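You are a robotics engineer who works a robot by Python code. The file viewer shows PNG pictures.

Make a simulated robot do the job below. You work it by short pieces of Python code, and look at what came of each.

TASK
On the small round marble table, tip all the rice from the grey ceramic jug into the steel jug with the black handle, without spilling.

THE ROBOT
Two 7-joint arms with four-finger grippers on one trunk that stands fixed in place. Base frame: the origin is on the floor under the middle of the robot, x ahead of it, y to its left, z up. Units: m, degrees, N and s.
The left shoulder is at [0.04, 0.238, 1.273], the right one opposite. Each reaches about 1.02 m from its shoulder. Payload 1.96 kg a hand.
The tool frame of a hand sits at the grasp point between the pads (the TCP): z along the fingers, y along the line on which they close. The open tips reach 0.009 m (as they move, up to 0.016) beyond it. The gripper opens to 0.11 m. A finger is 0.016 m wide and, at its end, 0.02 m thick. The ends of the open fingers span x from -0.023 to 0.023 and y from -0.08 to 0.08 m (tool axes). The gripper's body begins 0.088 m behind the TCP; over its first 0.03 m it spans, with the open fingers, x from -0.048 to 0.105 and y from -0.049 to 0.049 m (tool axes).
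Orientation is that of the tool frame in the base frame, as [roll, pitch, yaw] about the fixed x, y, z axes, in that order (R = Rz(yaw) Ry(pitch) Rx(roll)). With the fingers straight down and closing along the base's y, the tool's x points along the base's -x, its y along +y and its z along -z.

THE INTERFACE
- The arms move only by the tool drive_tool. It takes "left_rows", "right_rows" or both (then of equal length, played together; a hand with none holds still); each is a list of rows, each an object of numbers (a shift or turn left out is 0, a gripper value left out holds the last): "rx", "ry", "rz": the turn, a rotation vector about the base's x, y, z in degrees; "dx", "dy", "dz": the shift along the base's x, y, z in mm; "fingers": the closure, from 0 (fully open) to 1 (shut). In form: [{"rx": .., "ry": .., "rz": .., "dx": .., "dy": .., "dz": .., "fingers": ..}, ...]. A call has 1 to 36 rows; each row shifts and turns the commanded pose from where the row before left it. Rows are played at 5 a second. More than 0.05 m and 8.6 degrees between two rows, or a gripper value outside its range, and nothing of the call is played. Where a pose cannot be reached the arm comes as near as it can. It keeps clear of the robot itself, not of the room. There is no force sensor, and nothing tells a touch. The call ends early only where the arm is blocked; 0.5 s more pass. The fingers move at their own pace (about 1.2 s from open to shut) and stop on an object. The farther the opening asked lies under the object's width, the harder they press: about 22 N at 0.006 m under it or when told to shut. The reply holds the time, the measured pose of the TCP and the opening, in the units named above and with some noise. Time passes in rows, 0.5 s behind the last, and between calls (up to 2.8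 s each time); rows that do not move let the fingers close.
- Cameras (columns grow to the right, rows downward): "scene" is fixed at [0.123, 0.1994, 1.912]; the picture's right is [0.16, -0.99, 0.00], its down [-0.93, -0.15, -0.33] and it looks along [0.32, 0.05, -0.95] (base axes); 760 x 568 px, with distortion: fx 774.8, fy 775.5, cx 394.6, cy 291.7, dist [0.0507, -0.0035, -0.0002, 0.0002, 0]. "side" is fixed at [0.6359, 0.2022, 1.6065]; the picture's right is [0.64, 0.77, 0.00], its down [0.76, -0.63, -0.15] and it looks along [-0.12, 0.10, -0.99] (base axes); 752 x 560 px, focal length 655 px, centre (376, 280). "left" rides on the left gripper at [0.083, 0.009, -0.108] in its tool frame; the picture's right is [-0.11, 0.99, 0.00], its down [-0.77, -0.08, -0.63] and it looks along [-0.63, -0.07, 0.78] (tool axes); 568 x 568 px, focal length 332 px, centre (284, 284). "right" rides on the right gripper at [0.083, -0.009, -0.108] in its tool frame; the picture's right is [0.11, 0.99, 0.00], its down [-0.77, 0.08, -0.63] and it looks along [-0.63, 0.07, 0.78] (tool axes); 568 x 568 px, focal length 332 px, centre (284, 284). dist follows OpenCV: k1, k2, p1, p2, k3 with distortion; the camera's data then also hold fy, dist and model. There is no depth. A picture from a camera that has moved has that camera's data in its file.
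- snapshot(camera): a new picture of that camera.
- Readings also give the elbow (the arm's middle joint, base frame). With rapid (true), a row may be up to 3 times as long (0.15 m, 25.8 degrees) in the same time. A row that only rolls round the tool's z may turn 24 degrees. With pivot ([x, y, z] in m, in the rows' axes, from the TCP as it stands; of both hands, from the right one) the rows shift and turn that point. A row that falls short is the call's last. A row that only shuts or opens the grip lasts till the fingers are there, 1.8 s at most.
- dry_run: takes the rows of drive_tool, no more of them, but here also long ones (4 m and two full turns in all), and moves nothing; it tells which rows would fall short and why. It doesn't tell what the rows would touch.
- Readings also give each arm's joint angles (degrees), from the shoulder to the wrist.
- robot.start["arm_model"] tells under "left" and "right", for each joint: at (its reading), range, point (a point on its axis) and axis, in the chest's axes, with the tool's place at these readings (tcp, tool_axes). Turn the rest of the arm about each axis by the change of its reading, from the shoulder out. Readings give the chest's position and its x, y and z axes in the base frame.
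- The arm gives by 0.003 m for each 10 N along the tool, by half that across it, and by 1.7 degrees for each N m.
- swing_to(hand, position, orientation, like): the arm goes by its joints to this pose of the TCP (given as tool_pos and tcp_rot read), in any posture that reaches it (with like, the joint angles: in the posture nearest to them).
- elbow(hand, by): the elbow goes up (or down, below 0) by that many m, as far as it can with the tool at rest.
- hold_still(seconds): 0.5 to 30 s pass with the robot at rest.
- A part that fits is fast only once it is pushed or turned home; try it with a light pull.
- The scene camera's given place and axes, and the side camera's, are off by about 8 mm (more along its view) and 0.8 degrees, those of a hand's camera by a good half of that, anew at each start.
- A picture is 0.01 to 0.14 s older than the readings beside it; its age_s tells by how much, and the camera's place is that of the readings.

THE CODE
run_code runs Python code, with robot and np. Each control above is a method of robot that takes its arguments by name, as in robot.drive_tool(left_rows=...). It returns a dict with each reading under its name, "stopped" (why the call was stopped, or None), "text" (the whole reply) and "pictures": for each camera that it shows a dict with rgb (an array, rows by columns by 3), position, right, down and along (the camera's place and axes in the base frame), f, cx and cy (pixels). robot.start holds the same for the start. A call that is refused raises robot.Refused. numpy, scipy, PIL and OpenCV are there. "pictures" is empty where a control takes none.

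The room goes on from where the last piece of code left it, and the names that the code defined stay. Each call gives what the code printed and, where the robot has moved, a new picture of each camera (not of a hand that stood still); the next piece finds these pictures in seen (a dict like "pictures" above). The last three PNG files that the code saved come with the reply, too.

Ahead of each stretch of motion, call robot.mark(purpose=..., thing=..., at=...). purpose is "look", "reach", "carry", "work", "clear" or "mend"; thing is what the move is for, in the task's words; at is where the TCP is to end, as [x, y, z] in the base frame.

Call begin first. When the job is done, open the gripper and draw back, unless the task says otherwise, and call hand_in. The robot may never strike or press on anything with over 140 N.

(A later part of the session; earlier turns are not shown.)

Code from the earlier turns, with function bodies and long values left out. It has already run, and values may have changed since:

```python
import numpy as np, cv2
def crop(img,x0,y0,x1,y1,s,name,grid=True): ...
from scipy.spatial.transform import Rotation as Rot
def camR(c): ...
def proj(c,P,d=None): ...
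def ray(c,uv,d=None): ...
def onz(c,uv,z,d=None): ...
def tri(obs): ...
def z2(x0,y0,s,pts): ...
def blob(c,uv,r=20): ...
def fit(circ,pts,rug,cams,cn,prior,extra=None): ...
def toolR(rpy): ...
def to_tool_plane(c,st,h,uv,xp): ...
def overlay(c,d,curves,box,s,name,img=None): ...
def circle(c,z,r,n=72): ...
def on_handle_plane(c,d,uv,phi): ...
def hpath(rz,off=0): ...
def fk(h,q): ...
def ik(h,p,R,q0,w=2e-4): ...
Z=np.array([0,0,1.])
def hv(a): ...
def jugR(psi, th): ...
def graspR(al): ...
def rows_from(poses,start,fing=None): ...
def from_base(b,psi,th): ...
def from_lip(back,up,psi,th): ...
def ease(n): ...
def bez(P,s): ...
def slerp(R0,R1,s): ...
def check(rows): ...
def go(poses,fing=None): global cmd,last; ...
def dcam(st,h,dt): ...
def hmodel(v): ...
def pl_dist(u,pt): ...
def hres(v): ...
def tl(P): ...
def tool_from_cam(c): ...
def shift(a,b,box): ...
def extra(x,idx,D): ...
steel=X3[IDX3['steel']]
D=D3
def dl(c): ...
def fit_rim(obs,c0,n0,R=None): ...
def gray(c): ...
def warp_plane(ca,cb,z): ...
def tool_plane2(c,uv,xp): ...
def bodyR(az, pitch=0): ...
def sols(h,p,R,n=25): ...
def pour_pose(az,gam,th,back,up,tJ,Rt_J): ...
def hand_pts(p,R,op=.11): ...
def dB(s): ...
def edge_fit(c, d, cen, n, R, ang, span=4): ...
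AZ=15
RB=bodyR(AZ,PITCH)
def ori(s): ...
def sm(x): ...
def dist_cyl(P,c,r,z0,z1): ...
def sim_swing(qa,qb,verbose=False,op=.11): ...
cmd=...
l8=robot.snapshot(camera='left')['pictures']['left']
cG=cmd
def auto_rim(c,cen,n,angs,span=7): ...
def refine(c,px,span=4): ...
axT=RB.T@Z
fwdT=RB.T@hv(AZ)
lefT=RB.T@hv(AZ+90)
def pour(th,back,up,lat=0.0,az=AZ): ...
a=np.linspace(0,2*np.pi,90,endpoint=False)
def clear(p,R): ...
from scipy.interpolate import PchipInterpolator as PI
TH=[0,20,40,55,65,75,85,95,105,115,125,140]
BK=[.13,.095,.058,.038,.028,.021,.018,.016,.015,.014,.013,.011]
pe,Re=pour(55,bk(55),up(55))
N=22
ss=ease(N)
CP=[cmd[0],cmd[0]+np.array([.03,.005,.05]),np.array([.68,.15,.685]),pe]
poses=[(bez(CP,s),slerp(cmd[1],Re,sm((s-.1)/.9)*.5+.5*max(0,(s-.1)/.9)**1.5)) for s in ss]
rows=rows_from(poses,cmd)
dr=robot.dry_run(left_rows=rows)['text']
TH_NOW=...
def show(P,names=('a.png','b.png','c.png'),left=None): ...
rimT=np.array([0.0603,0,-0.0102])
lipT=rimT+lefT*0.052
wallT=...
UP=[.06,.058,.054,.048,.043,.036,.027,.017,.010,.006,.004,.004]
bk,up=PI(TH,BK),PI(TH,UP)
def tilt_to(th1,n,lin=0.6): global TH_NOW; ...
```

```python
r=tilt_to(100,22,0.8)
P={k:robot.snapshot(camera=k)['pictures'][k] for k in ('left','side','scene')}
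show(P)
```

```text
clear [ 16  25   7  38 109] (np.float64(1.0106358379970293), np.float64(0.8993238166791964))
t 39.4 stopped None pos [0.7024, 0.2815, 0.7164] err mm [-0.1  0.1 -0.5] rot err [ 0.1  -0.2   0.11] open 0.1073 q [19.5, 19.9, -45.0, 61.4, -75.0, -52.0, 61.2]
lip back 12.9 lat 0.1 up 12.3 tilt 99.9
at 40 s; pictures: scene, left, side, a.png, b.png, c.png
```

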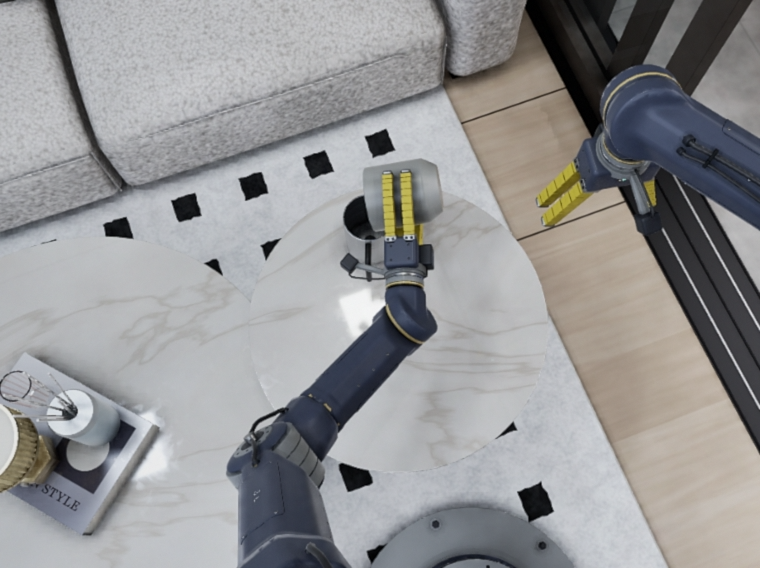

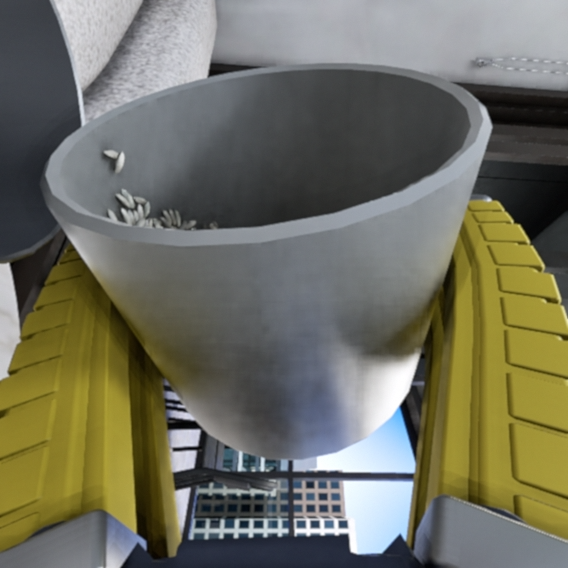

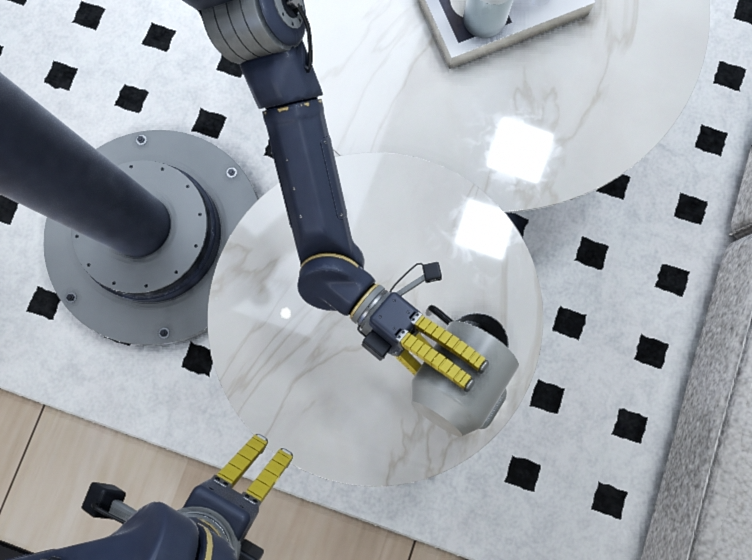

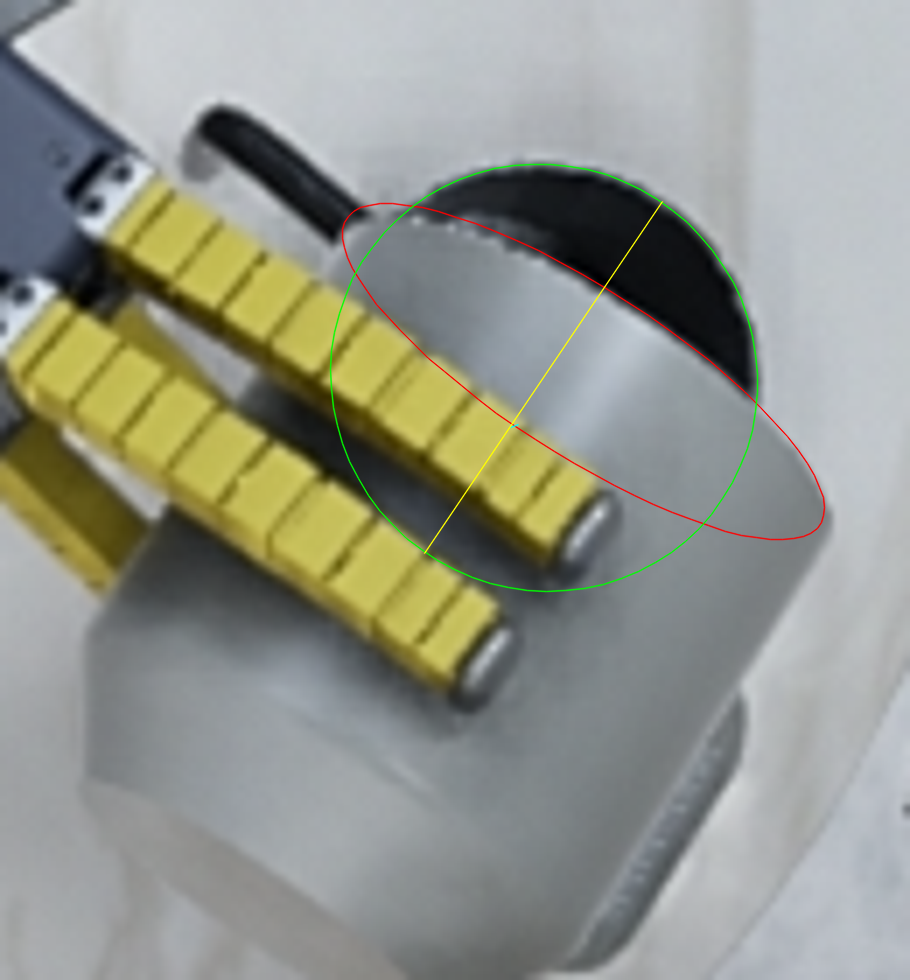

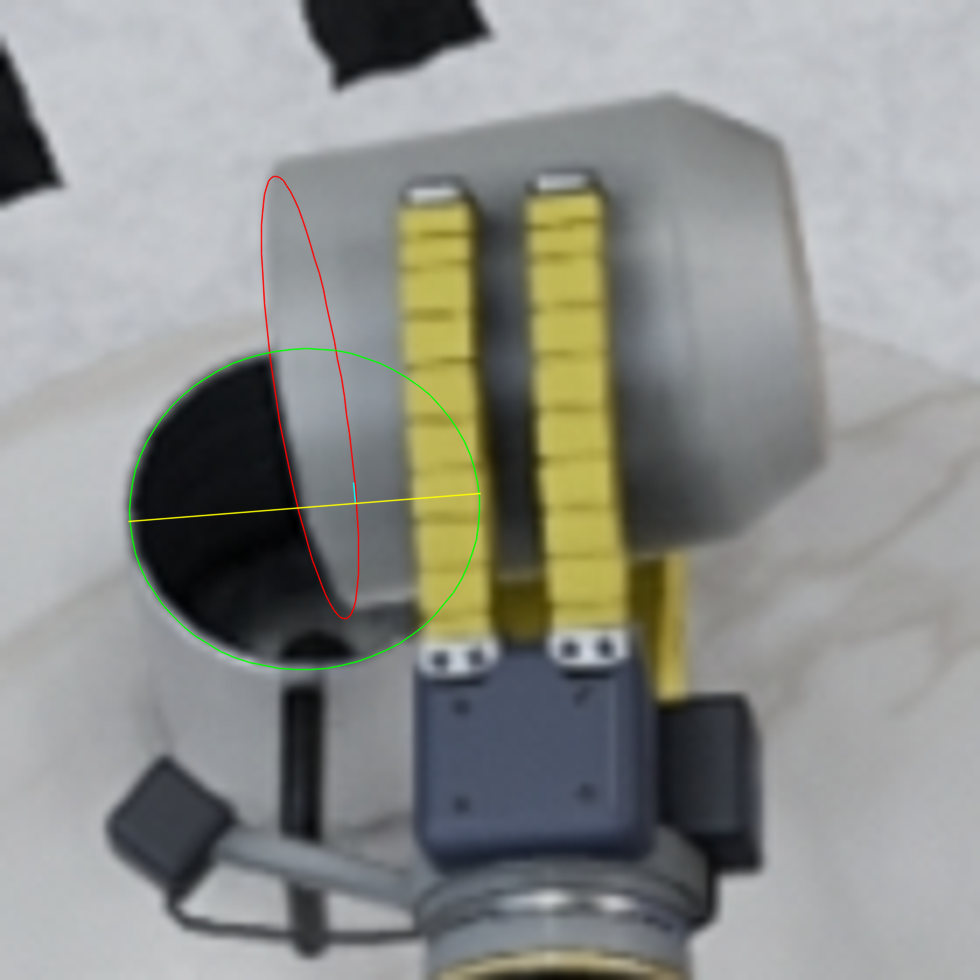

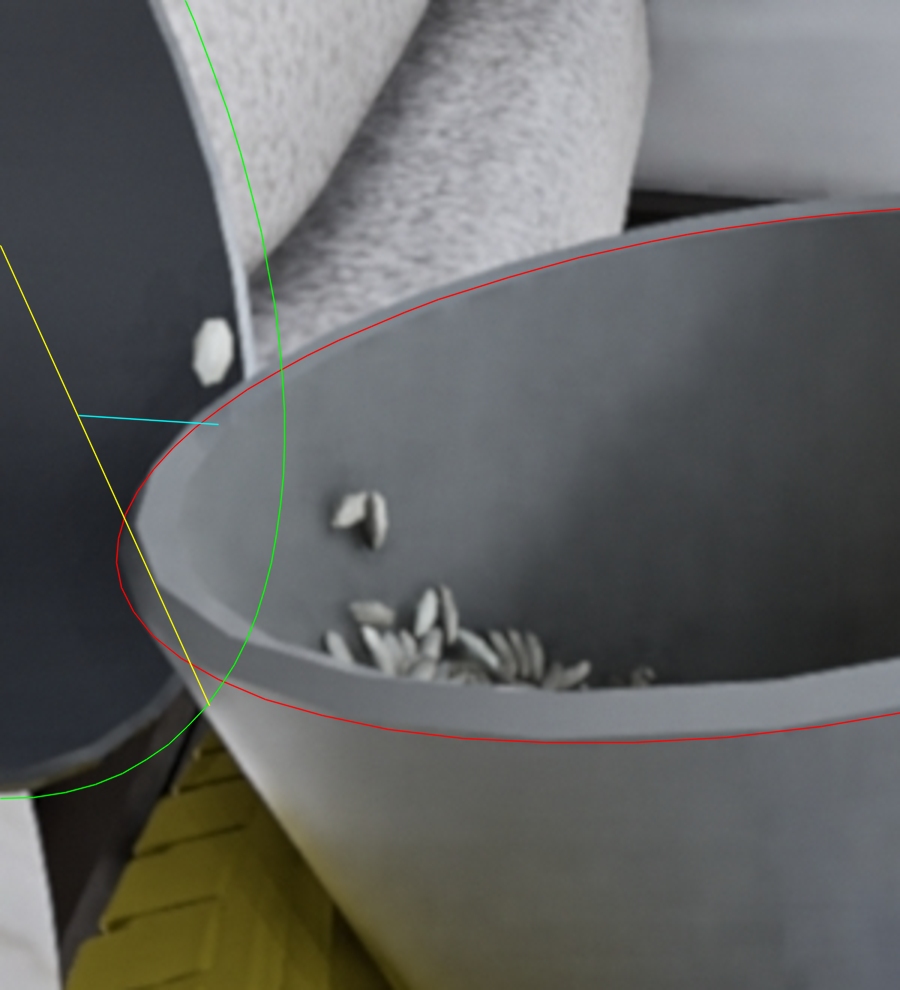

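```python
TH=[55,65,75,85,95,100,104,110,118,128,140]
BK=[.038,.028,.021,.018,.016,.0155,.016,.016,.015,.014,.012]
UP=[.048,.043,.036,.027,.017,.0133,.007,.003,.001,.000,.000]
bk,up=PI(TH,BK),PI(TH,UP)
r=tilt_to(104,11,0.9)
lB=robot.snapshot(camera='left')['pictures']['left']; crop(lB['rgb'],0,0,300,300,3,'a.png',False)
```

```text
clear [ 11  21  12  34 107] (np.float64(0.5225177652315064), np.float64(0.38166791885801005))
t 42.6 stopped None pos [0.7017, 0.2845, 0.7146] err mm [ 0.2 -0.7  0.4] rot err [-0.06  0.03  0.14] open 0.1073 q [19.5, 19.8, -44.8, 60.8, -76.0, -52.0, 66.2]
at 43 s; pictures: scene, left, side, a.png
```

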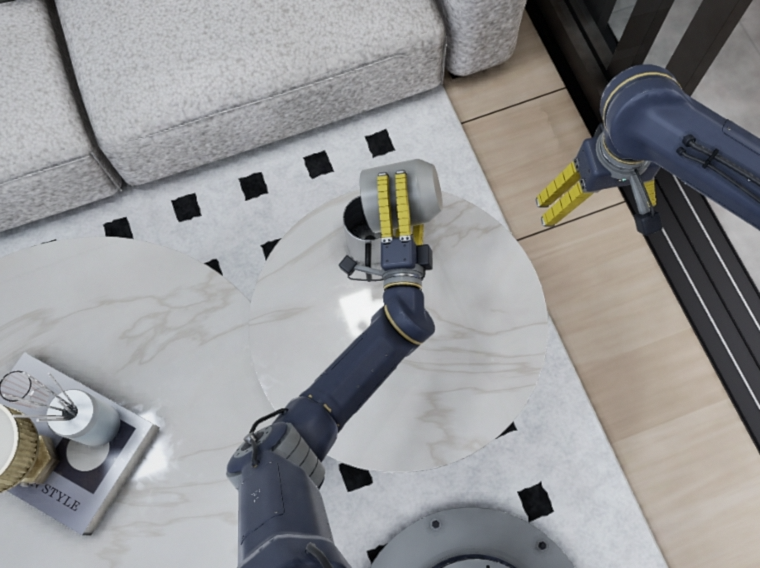

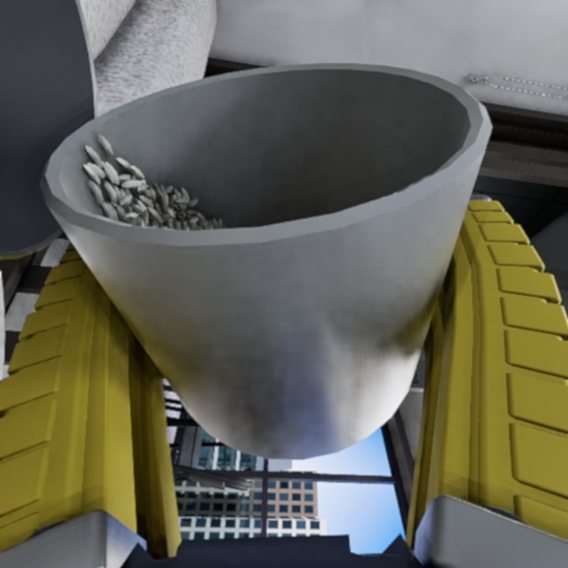

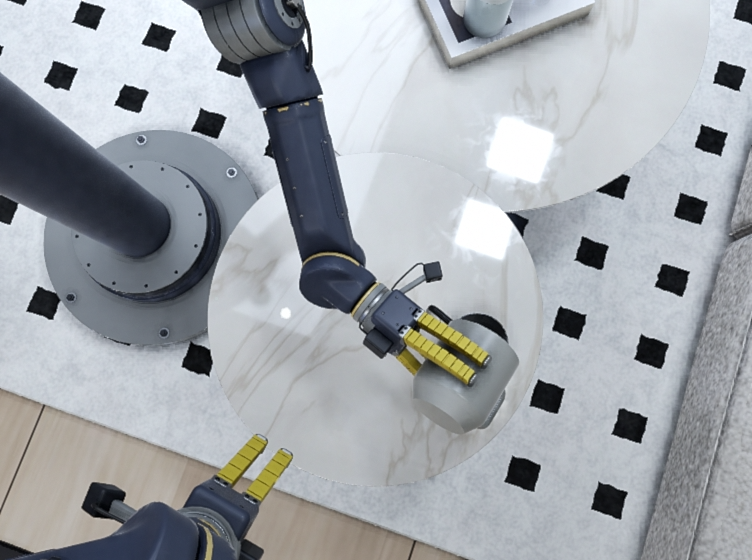

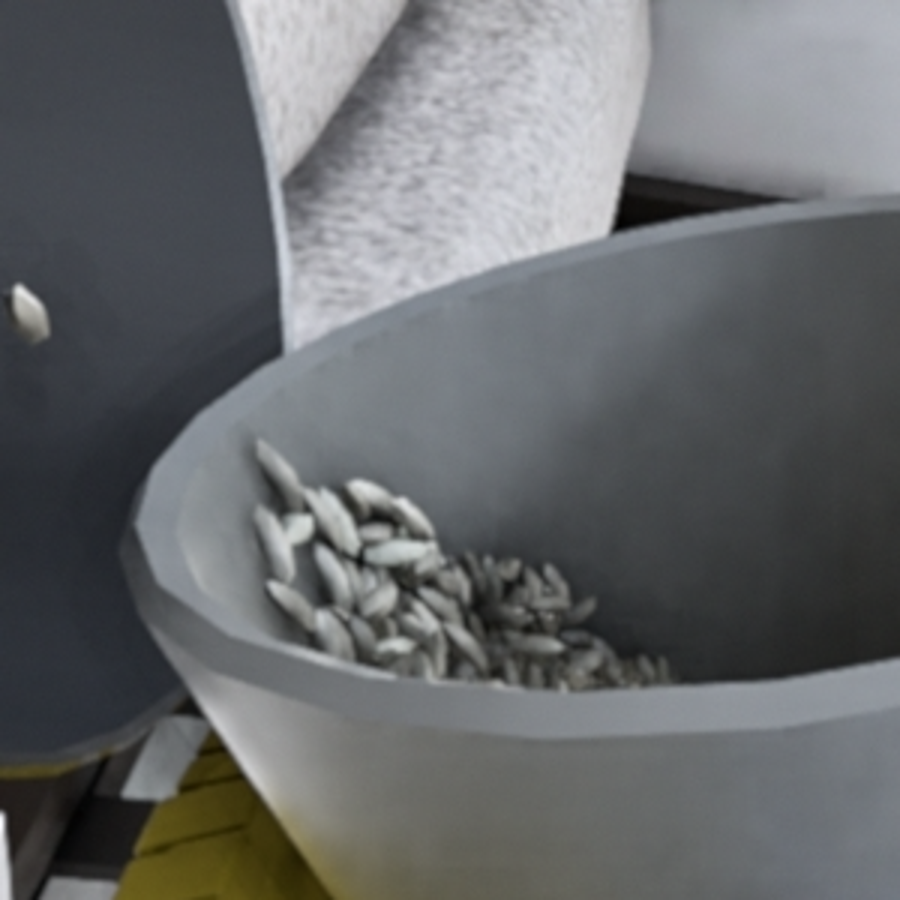

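```python
r=tilt_to(109,13,0.9)
lB=robot.snapshot(camera='left')['pictures']['left']; crop(lB['rgb'],0,0,300,300,3,'a.png',False)
```

```text
clear [ 10  19  13  31 107] (np.float64(0.474912204763725), np.float64(0.4037323623122336))
t 45.8 stopped None pos [0.6996, 0.2909, 0.7144] err mm [-0.3  0.1 -0. ] rot err [ 0.07  0.32 -0.02] open 0.1073 q [19.1, 20.2, -44.4, 60.9, -76.8, -51.8, 71.6]
at 46 s; pictures: scene, left, side, a.png
```

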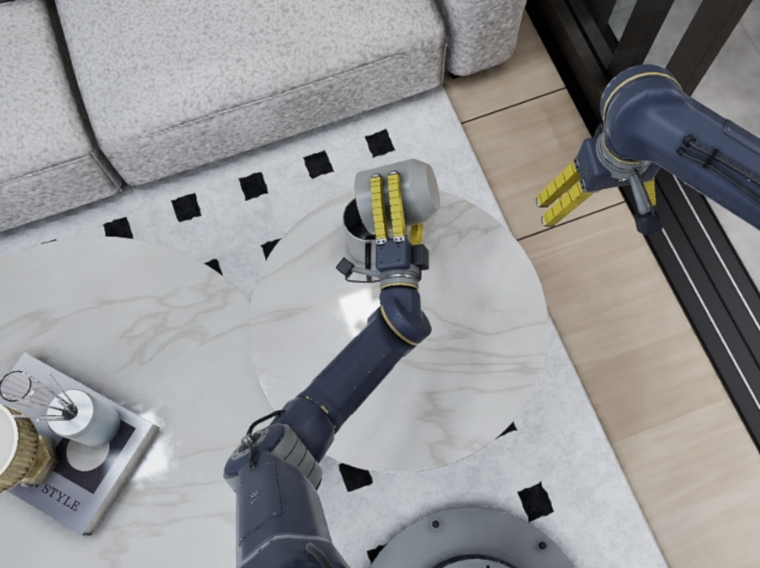

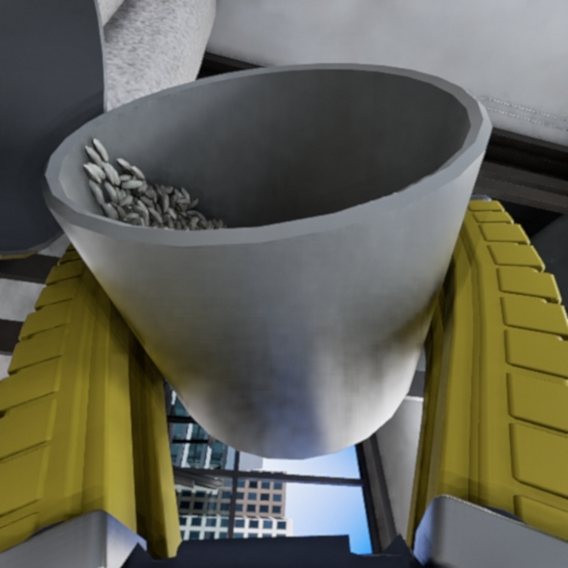

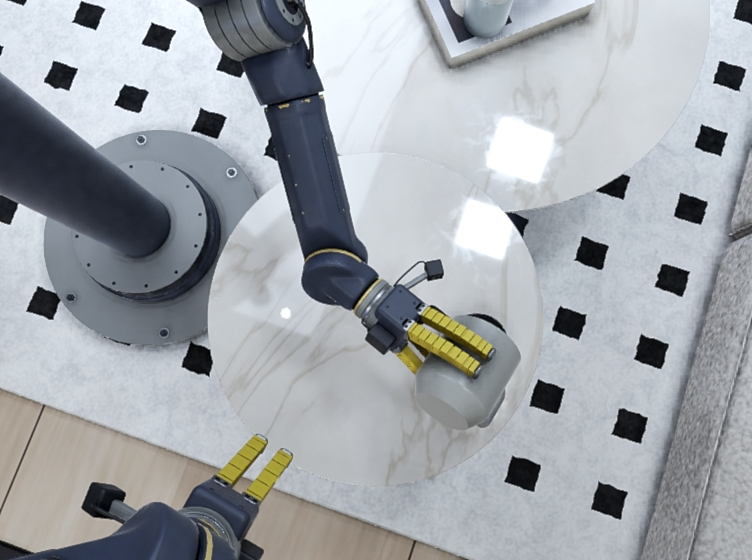

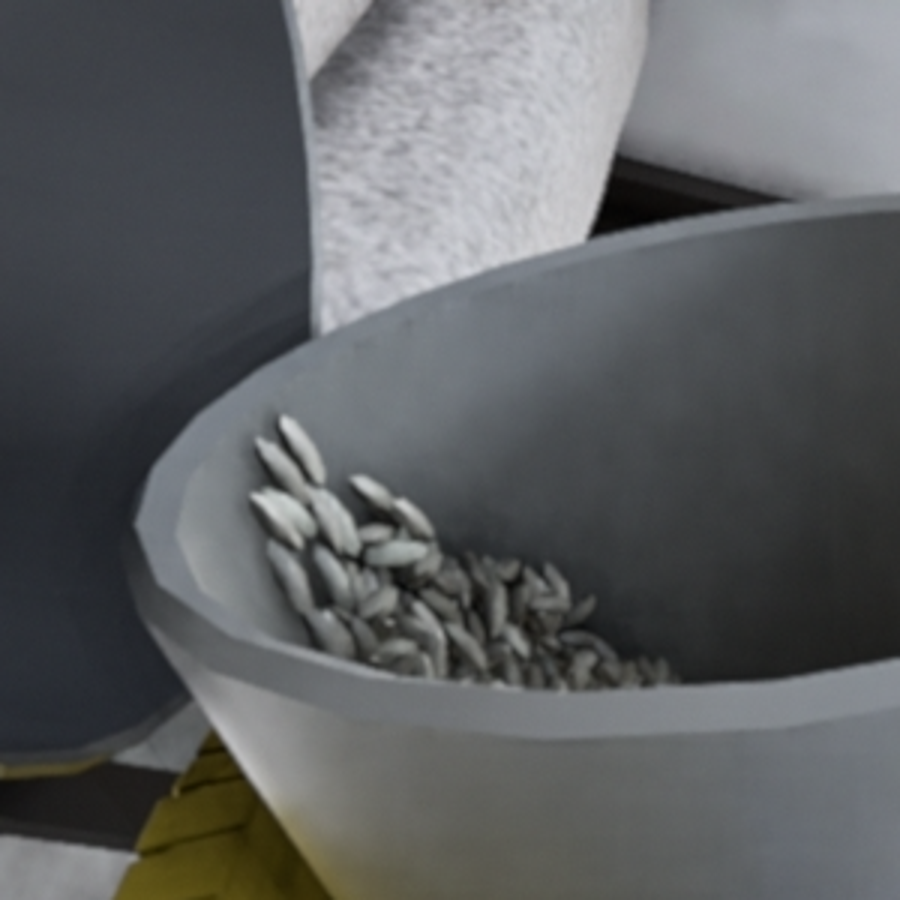

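```python
r=tilt_to(113,11,0.9)
lB=robot.snapshot(camera='left')['pictures']['left']; crop(lB['rgb'],0,0,300,300,3,'a.png',False)
```

```text
clear [ 10  19  14  30 107] (np.float64(0.5149687100906769), np.float64(0.38166791885800005))
t 48.3 stopped None pos [0.6988, 0.2968, 0.7164] err mm [0.2 1.  0.7] rot err [-0.16 -0.2  -0.1 ] open 0.1073 q [18.9, 20.5, -44.1, 60.7, -77.9, -52.1, 77.2]
at 49 s; pictures: scene, left, side, a.png
```

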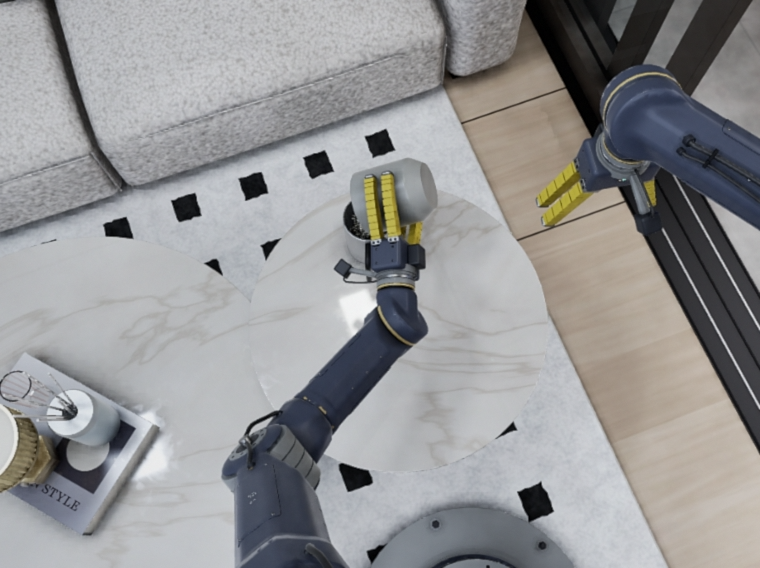

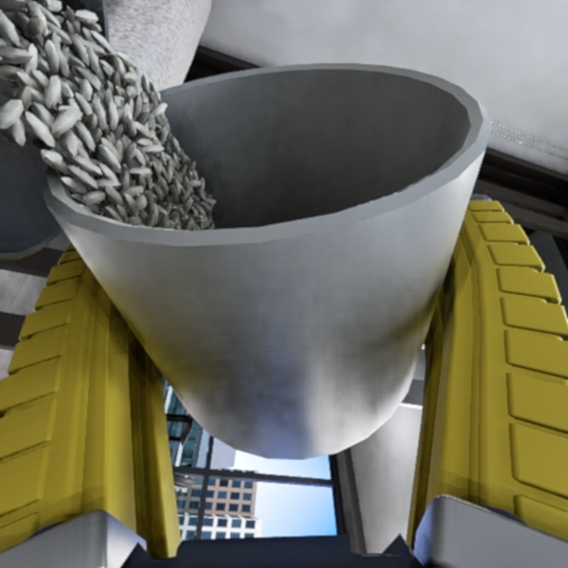

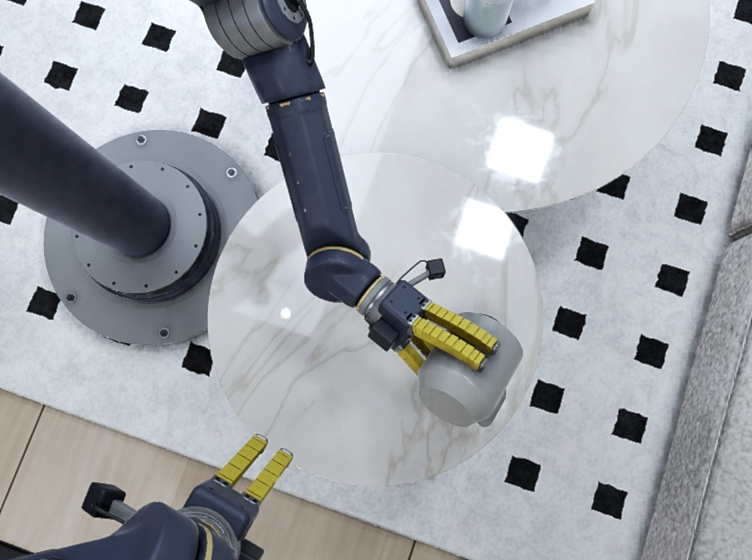

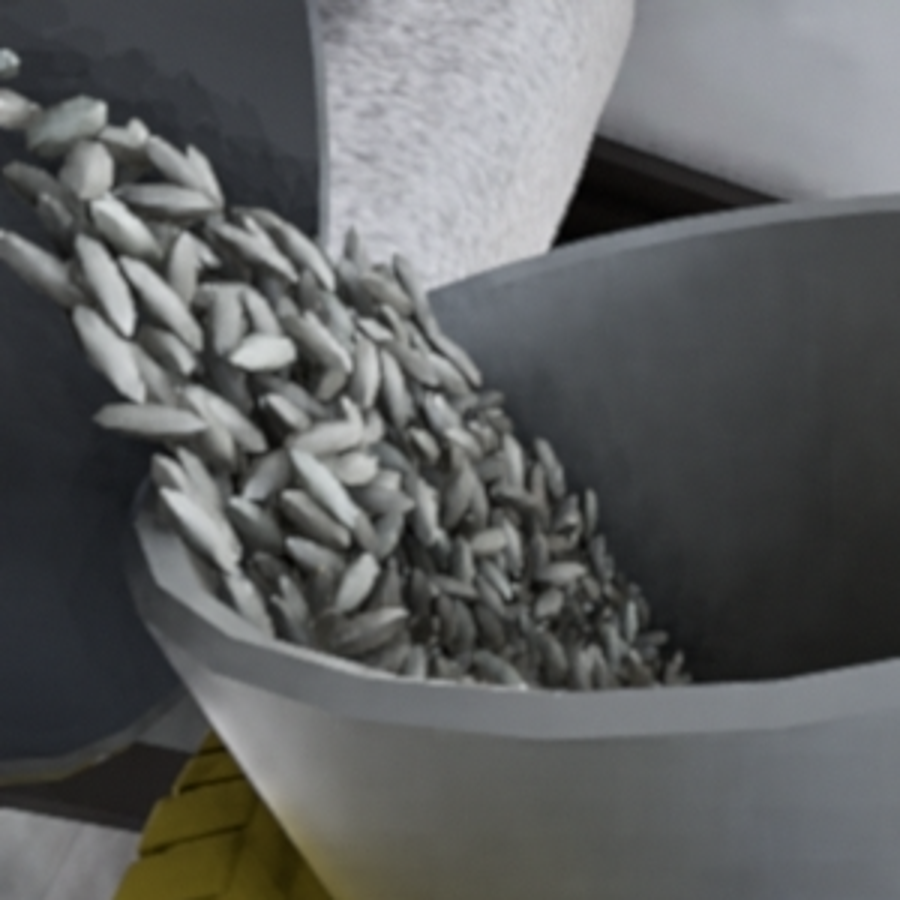

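```python
P={k:robot.snapshot(camera=k)['pictures'][k] for k in ('left','side','scene','right')}
crop(P['left']['rgb'],0,0,568,400,2,'a.png',False); crop(P['scene']['rgb'],290,150,480,320,5,'b.png',False); crop(P['right']['rgb'],330,100,568,300,4,'c.png',False)
```

```text
at 52 s; pictures: a.png, b.png, c.png
```

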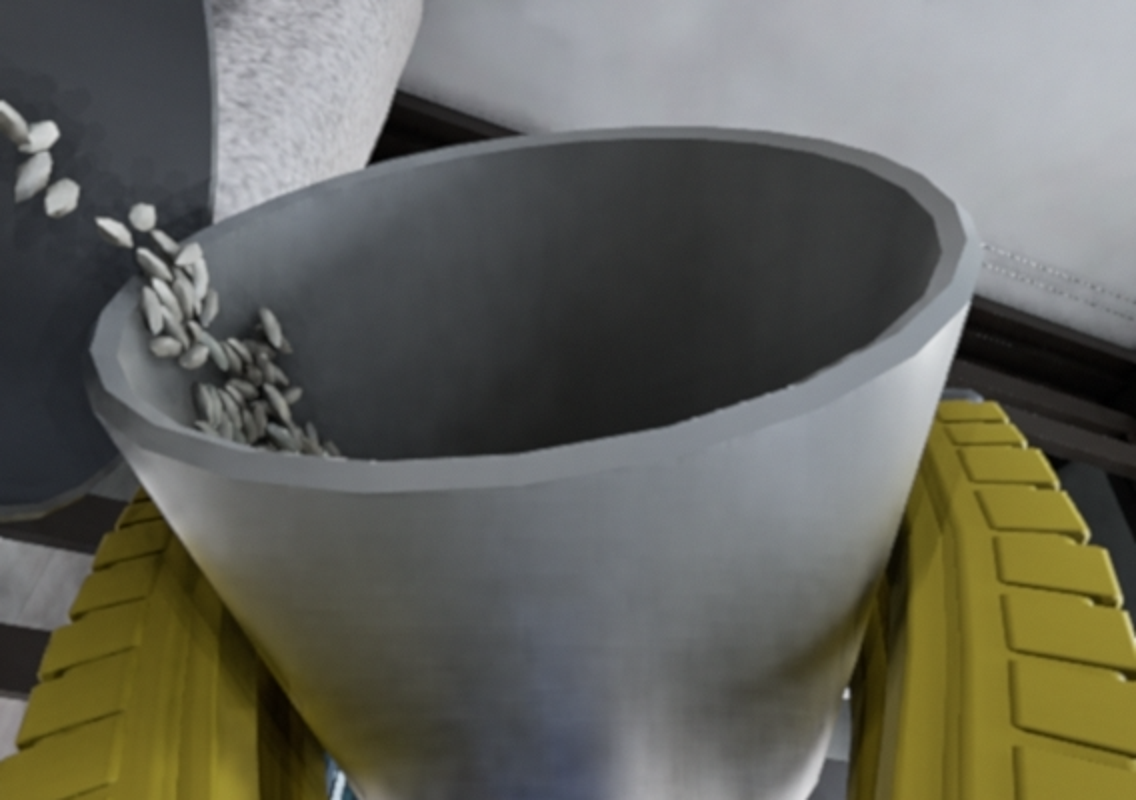

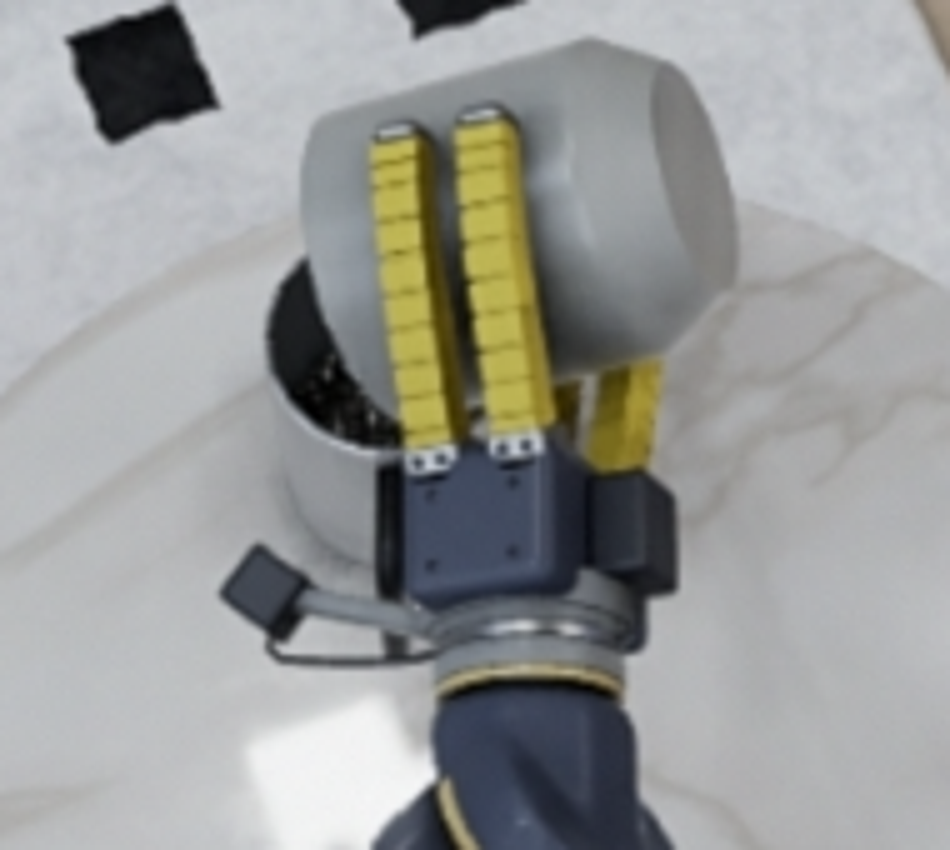

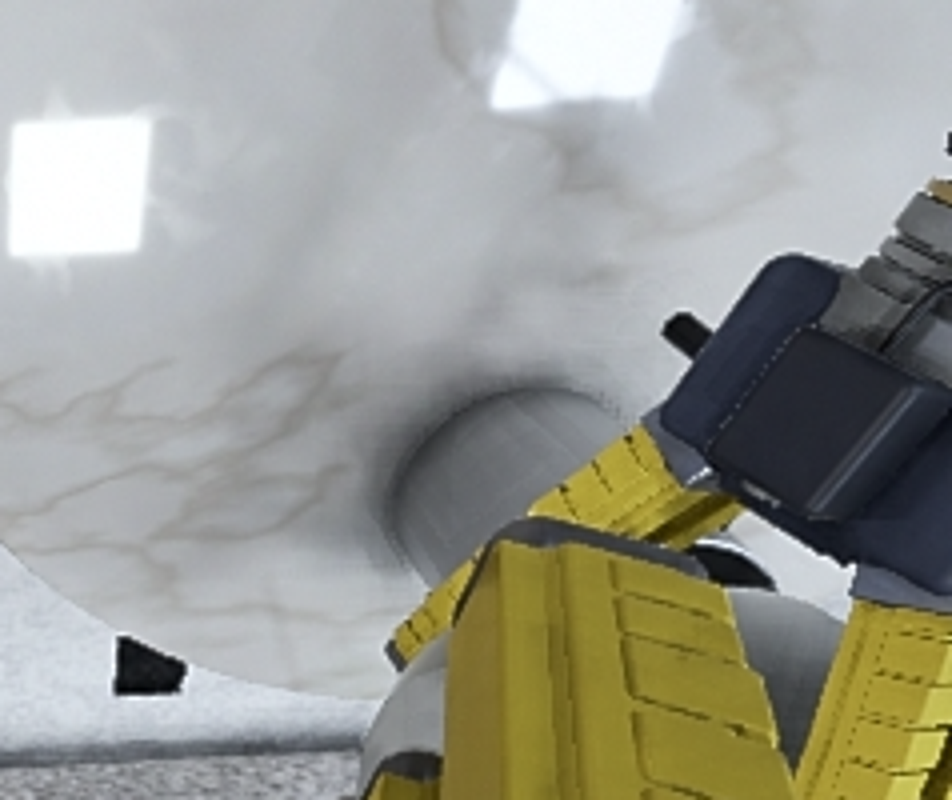

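```python
ths=113+22*PI([0,.5,.85,1],[0,.36,.86,1])(np.arange(1,29)/28)
poses=[pour(x,bk(x),up(x),-0.001) for x in ths]
print('clear',np.min([clear(*x) for x in poses],0),check(rows_from(poses,cmd)))
robot.mark(purpose='work',thing='rice from the grey ceramic jug into the steel jug',at=[float(v) for v in poses[-1][0]])
r=go(poses); TH_NOW=135
```

```text
clear [ 11  19  14  26 107] (np.float64(1.916251736086401), np.float64(1.2734926175261871))
t 57.9 stopped None pos [0.6905, 0.3271, 0.7213] err mm [ 0.2  0.1 -0.6] rot err [ 0.11 -0.21 -0.02] open 0.1073 q [17.4, 22.3, -41.7, 61.6, -80.7, -52.5, 101.8]
at 58 s; pictures: scene, left, side
```

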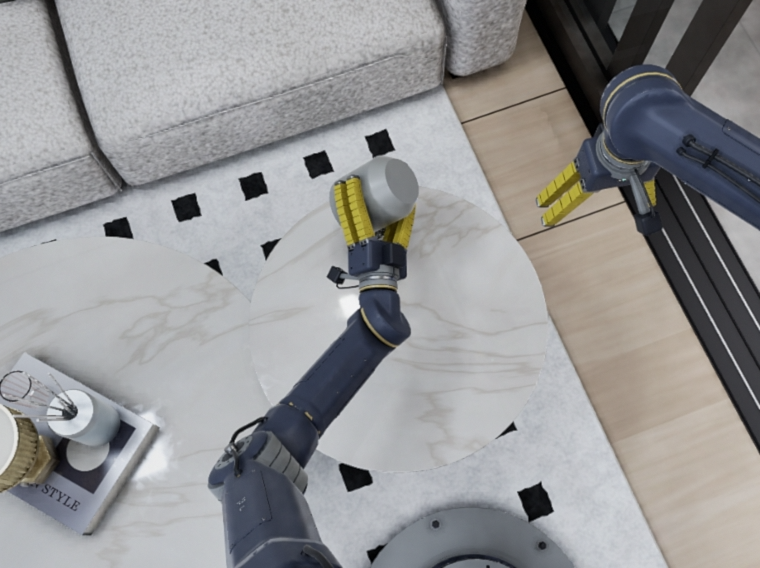

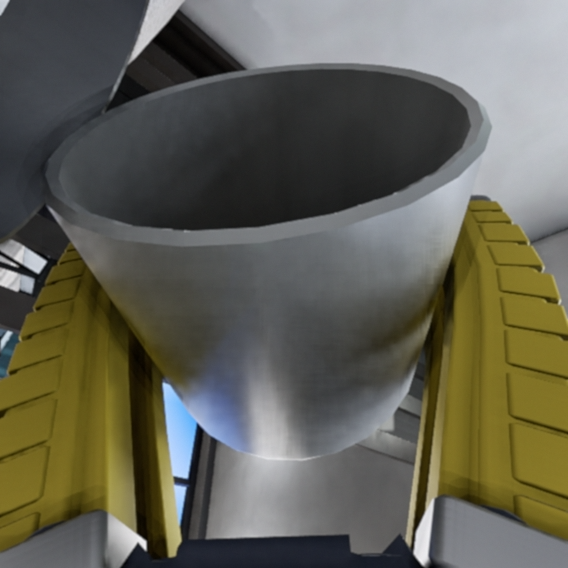

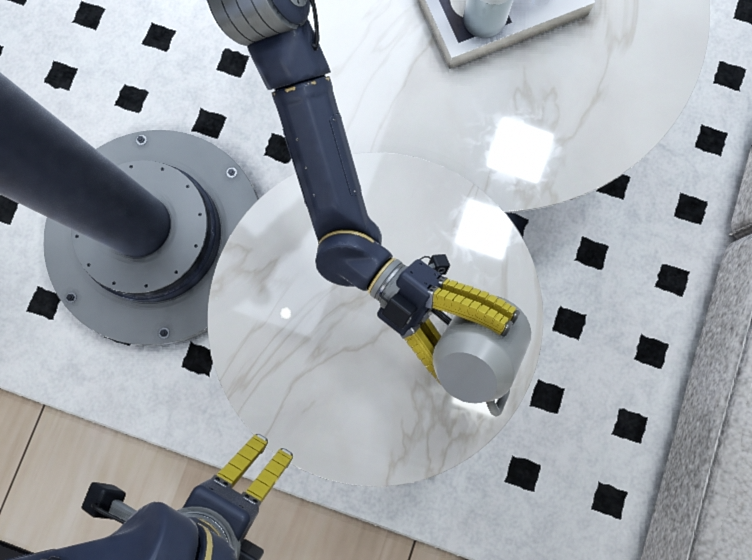

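```python
home=np.array([0.4741,0.0981,0])+hv(AZ)*0.0045+Z*cG[0][2]
hov=home+Z*0.02
# one path: tilt back with the lip rising, then on to the place
kn=[pour(135,bk(135),up(135),-.001),pour(110,.022,.022),pour(85,.034,.045),pour(55,.060,.062)]
KP=[k[0] for k in kn]+[np.array([.655,.165,.675]),np.array([.54,.112,.635]),hov]
KT=[135,110,85,55,22,3,0]
U=np.array([0,.15,.28,.43,.62,.83,1])
fp=PI(U,np.array(KP)); ft=PI(U,KT)
N=34; t=np.arange(1,N+1)/N; s=0.55*t+0.45*sm(t)
poses=[(fp(x),Rot.from_rotvec(-hv(AZ)*np.radians(ft(x))).as_matrix()@RB) for x in s]
C=np.array([clear(*x) for x in poses]); print(C.min(0),C[:16,2])
rows=rows_from(poses,cmd); print(check(rows)); dr=robot.dry_run(left_rows=rows)['text']; print(dr)
if 'every row' in dr and check(rows)[1]<8.6 and C[:,:4].min()>=9:
    robot.mark(purpose='carry',thing='grey ceramic jug',at=[float(v) for v in home])
    r=go(poses)
    P={k:robot.snapshot(camera=k)['pictures'][k] for k in ('left','side','scene')}
    print('rim shift px',shift(l8['rgb'],P['left']['rgb'],(120,190,400,250)))
    crop(P['side']['rgb'],200,285,340,400,7,'a.png',False); crop(P['side']['rgb'],400,270,560,420,6,'b.png',False); crop(P['scene']['rgb'],290,170,560,430,4,'c.png',False)
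```

```text
[13 21 16 29 20] [16 18 19 21 22 23 24 25 26 27 29 31 32 34 36 38]
(np.float64(23.30934713978674), np.float64(7.105092392918666))
every row is in reach
t 65.2 stopped None pos [0.4786, 0.0989, 0.6022] err mm [ 0.2 -0.4  0.2] rot err [0.09 0.02 0.1 ] open 0.1077 q [4.9, 6.3, -59.0, 60.1, -64.5, -82.7, -33.6]
rim shift px [-0.132716   -0.00840461]
at 65 s; pictures: scene, left, side, a.png, b.png, c.png
```

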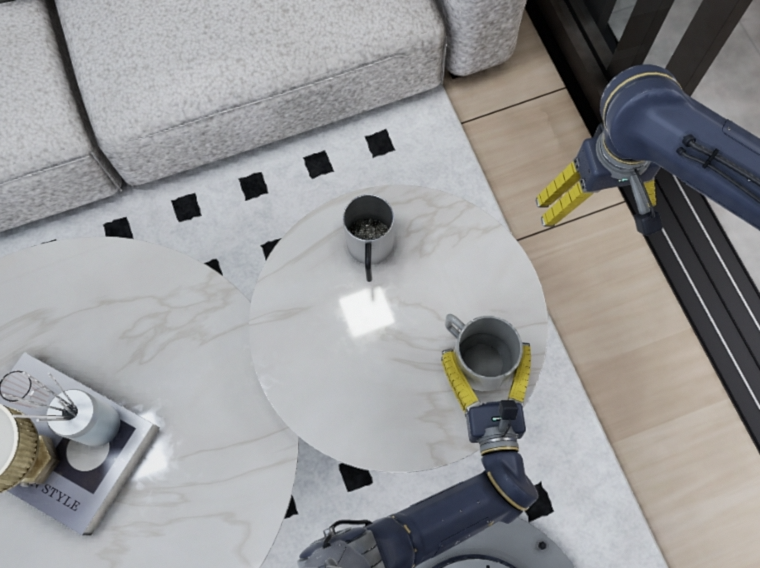

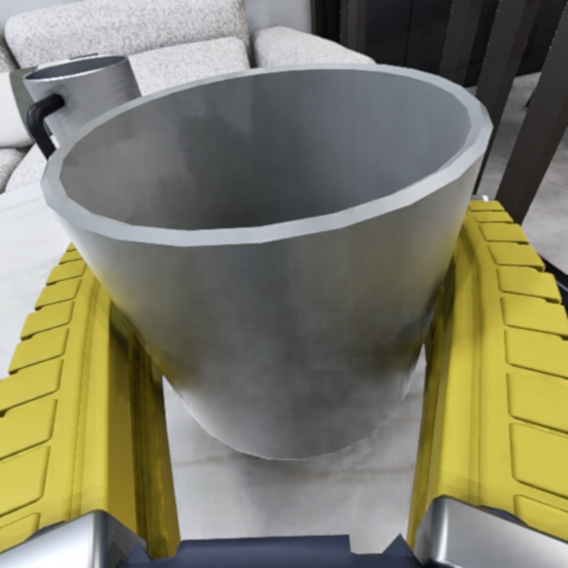

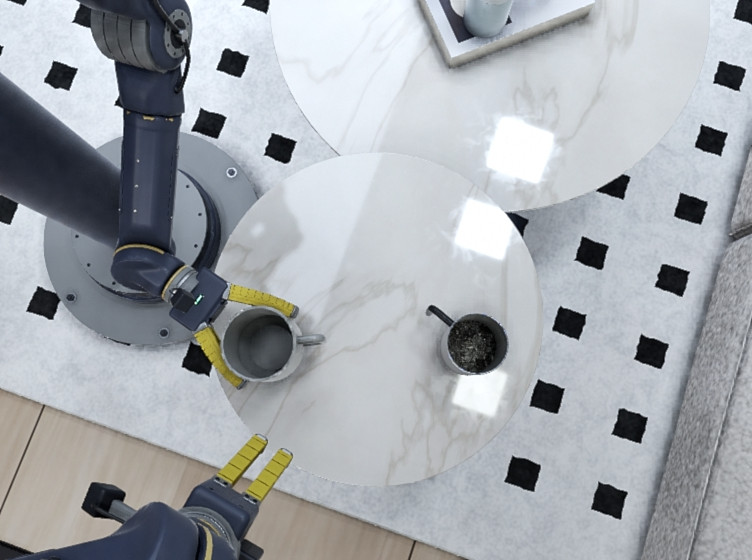

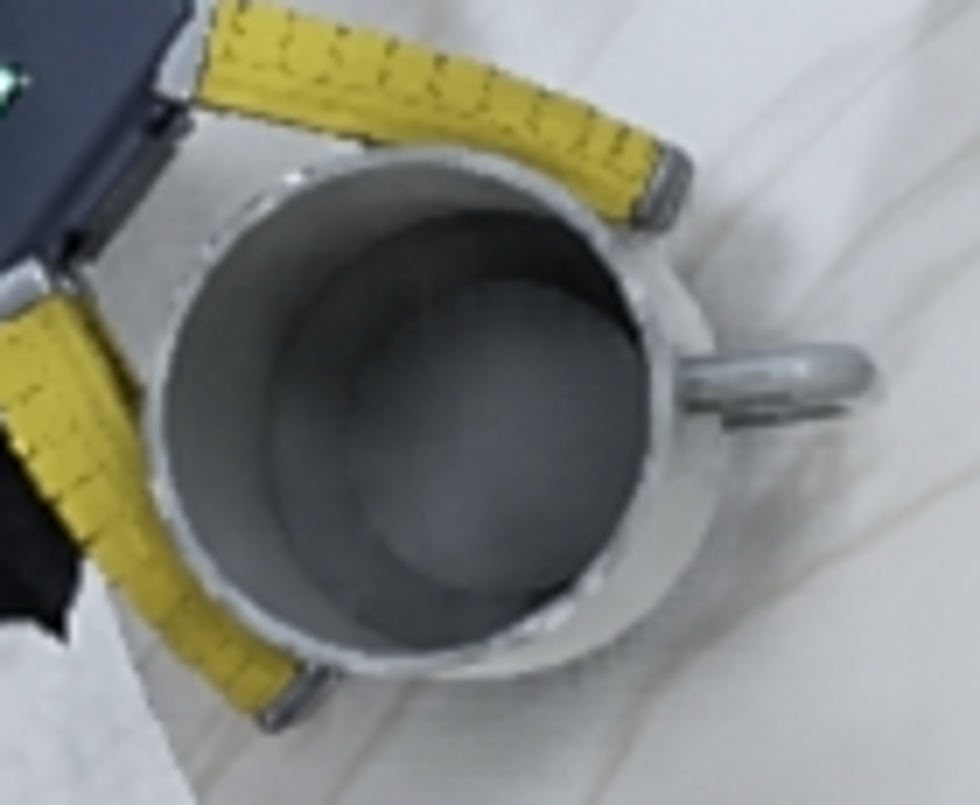

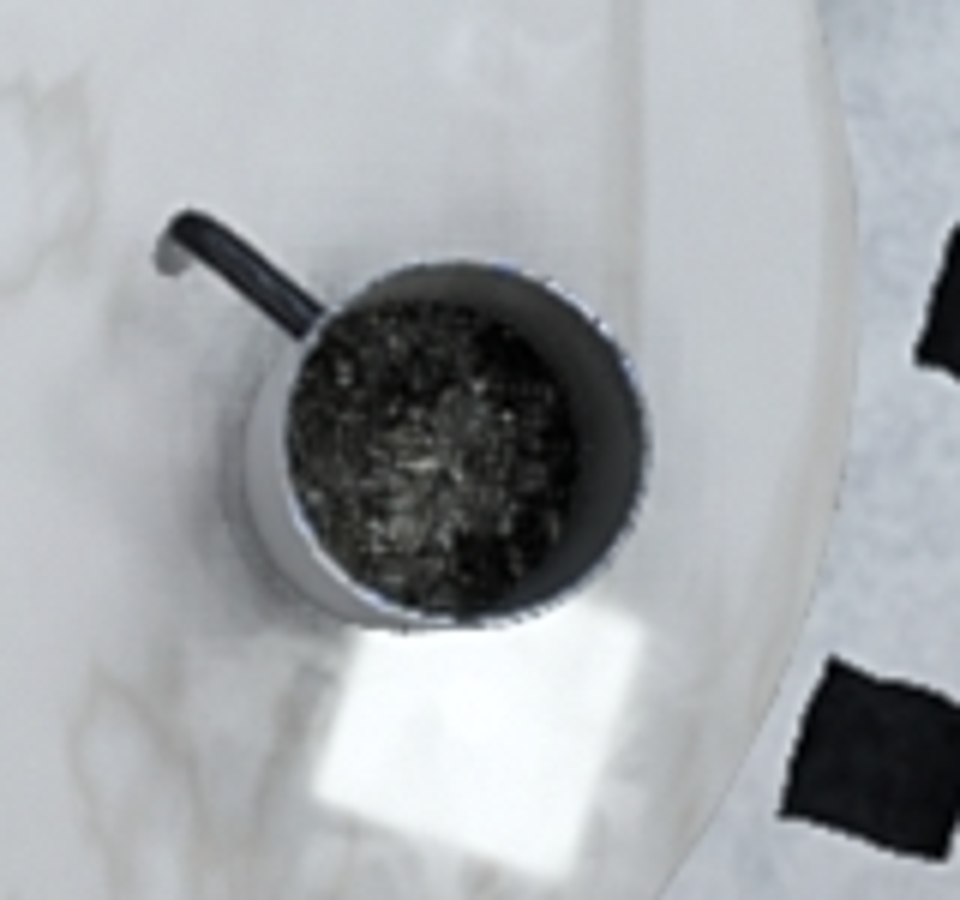

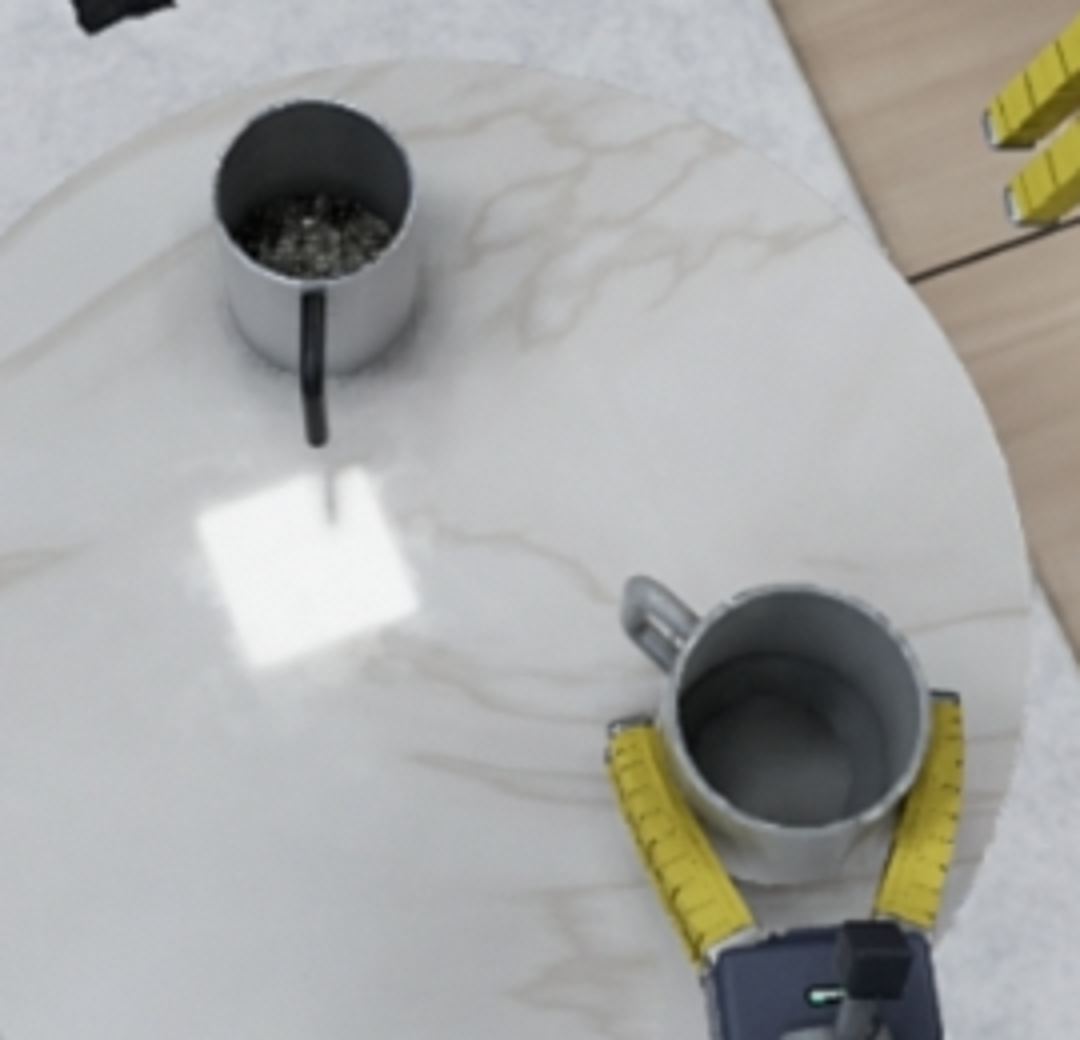

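```python
c0=cmd; dn=home-Z*0.0007
robot.mark(purpose='carry',thing='grey ceramic jug',at=[float(v) for v in dn])
r=go([(c0[0]+(dn-c0[0])*s,RB) for s in ease(5)])
c0=cmd; endp=np.array([.385,.10,.72])
CP=[c0[0],c0[0]-hv(AZ)*.06,c0[0]-hv(AZ)*.10+Z*.01,np.array([.38,.085,.65]),endp]
poses=[c0,c0,c0]+[(bez(CP,s),slerp(RB,bodyR(AZ,15),sm((s-.3)/.7))) for s in ease(13)]
fing=[0.0]*len(poses)
print([round(dist_cyl(hand_pts(p,R),[.4741,.0981],.0545,.525,.645),3) for p,R in poses], min(np.hypot(*(p-R[:,2]*.228)[:2]) for p,R in poses))
rows=rows_from(poses,cmd,fing); print(check(rows)); dr=robot.dry_run(left_rows=rows)['text']; print(dr)
if 'every row' in dr and r['stopped'] is None:
    robot.mark(purpose='clear',thing='grey ceramic jug',at=[float(v) for v in endp])
    r=go(poses,fing)
```

```text
t 66.7 stopped None pos [0.4797, 0.0997, 0.5829] err mm [1.3 0.4 1.6] rot err [-0.01  0.1   0.1 ] open 0.1077 q [6.0, 4.3, -59.2, 53.5, -66.1, -82.7, -28.8]
[np.float64(0.027), np.float64(0.027), np.float64(0.027), np.float64(0.026), np.float64(0.025), np.float64(0.026), np.float64(0.03), np.float64(0.036), np.float64(0.042), np.float64(0.046), np.float64(0.049), np.float64(0.052), np.float64(0.051), np.float64(0.056), np.float64(0.063), np.float64(0.065)] 0.17162584668273337
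(np.float64(22.76565540792474), np.float64(2.3626310880756245))
every row is in reach
t 70.2 stopped None pos [0.3843, 0.1004, 0.7189] err mm [-0.7  0.4 -1.1] rot err [ 0.02  0.11 -0.11] open 0.1099 q [-8.3, 16.0, -57.4, 102.8, -49.3, -86.5, -64.1]
at 70 s; pictures: scene, left, side
```

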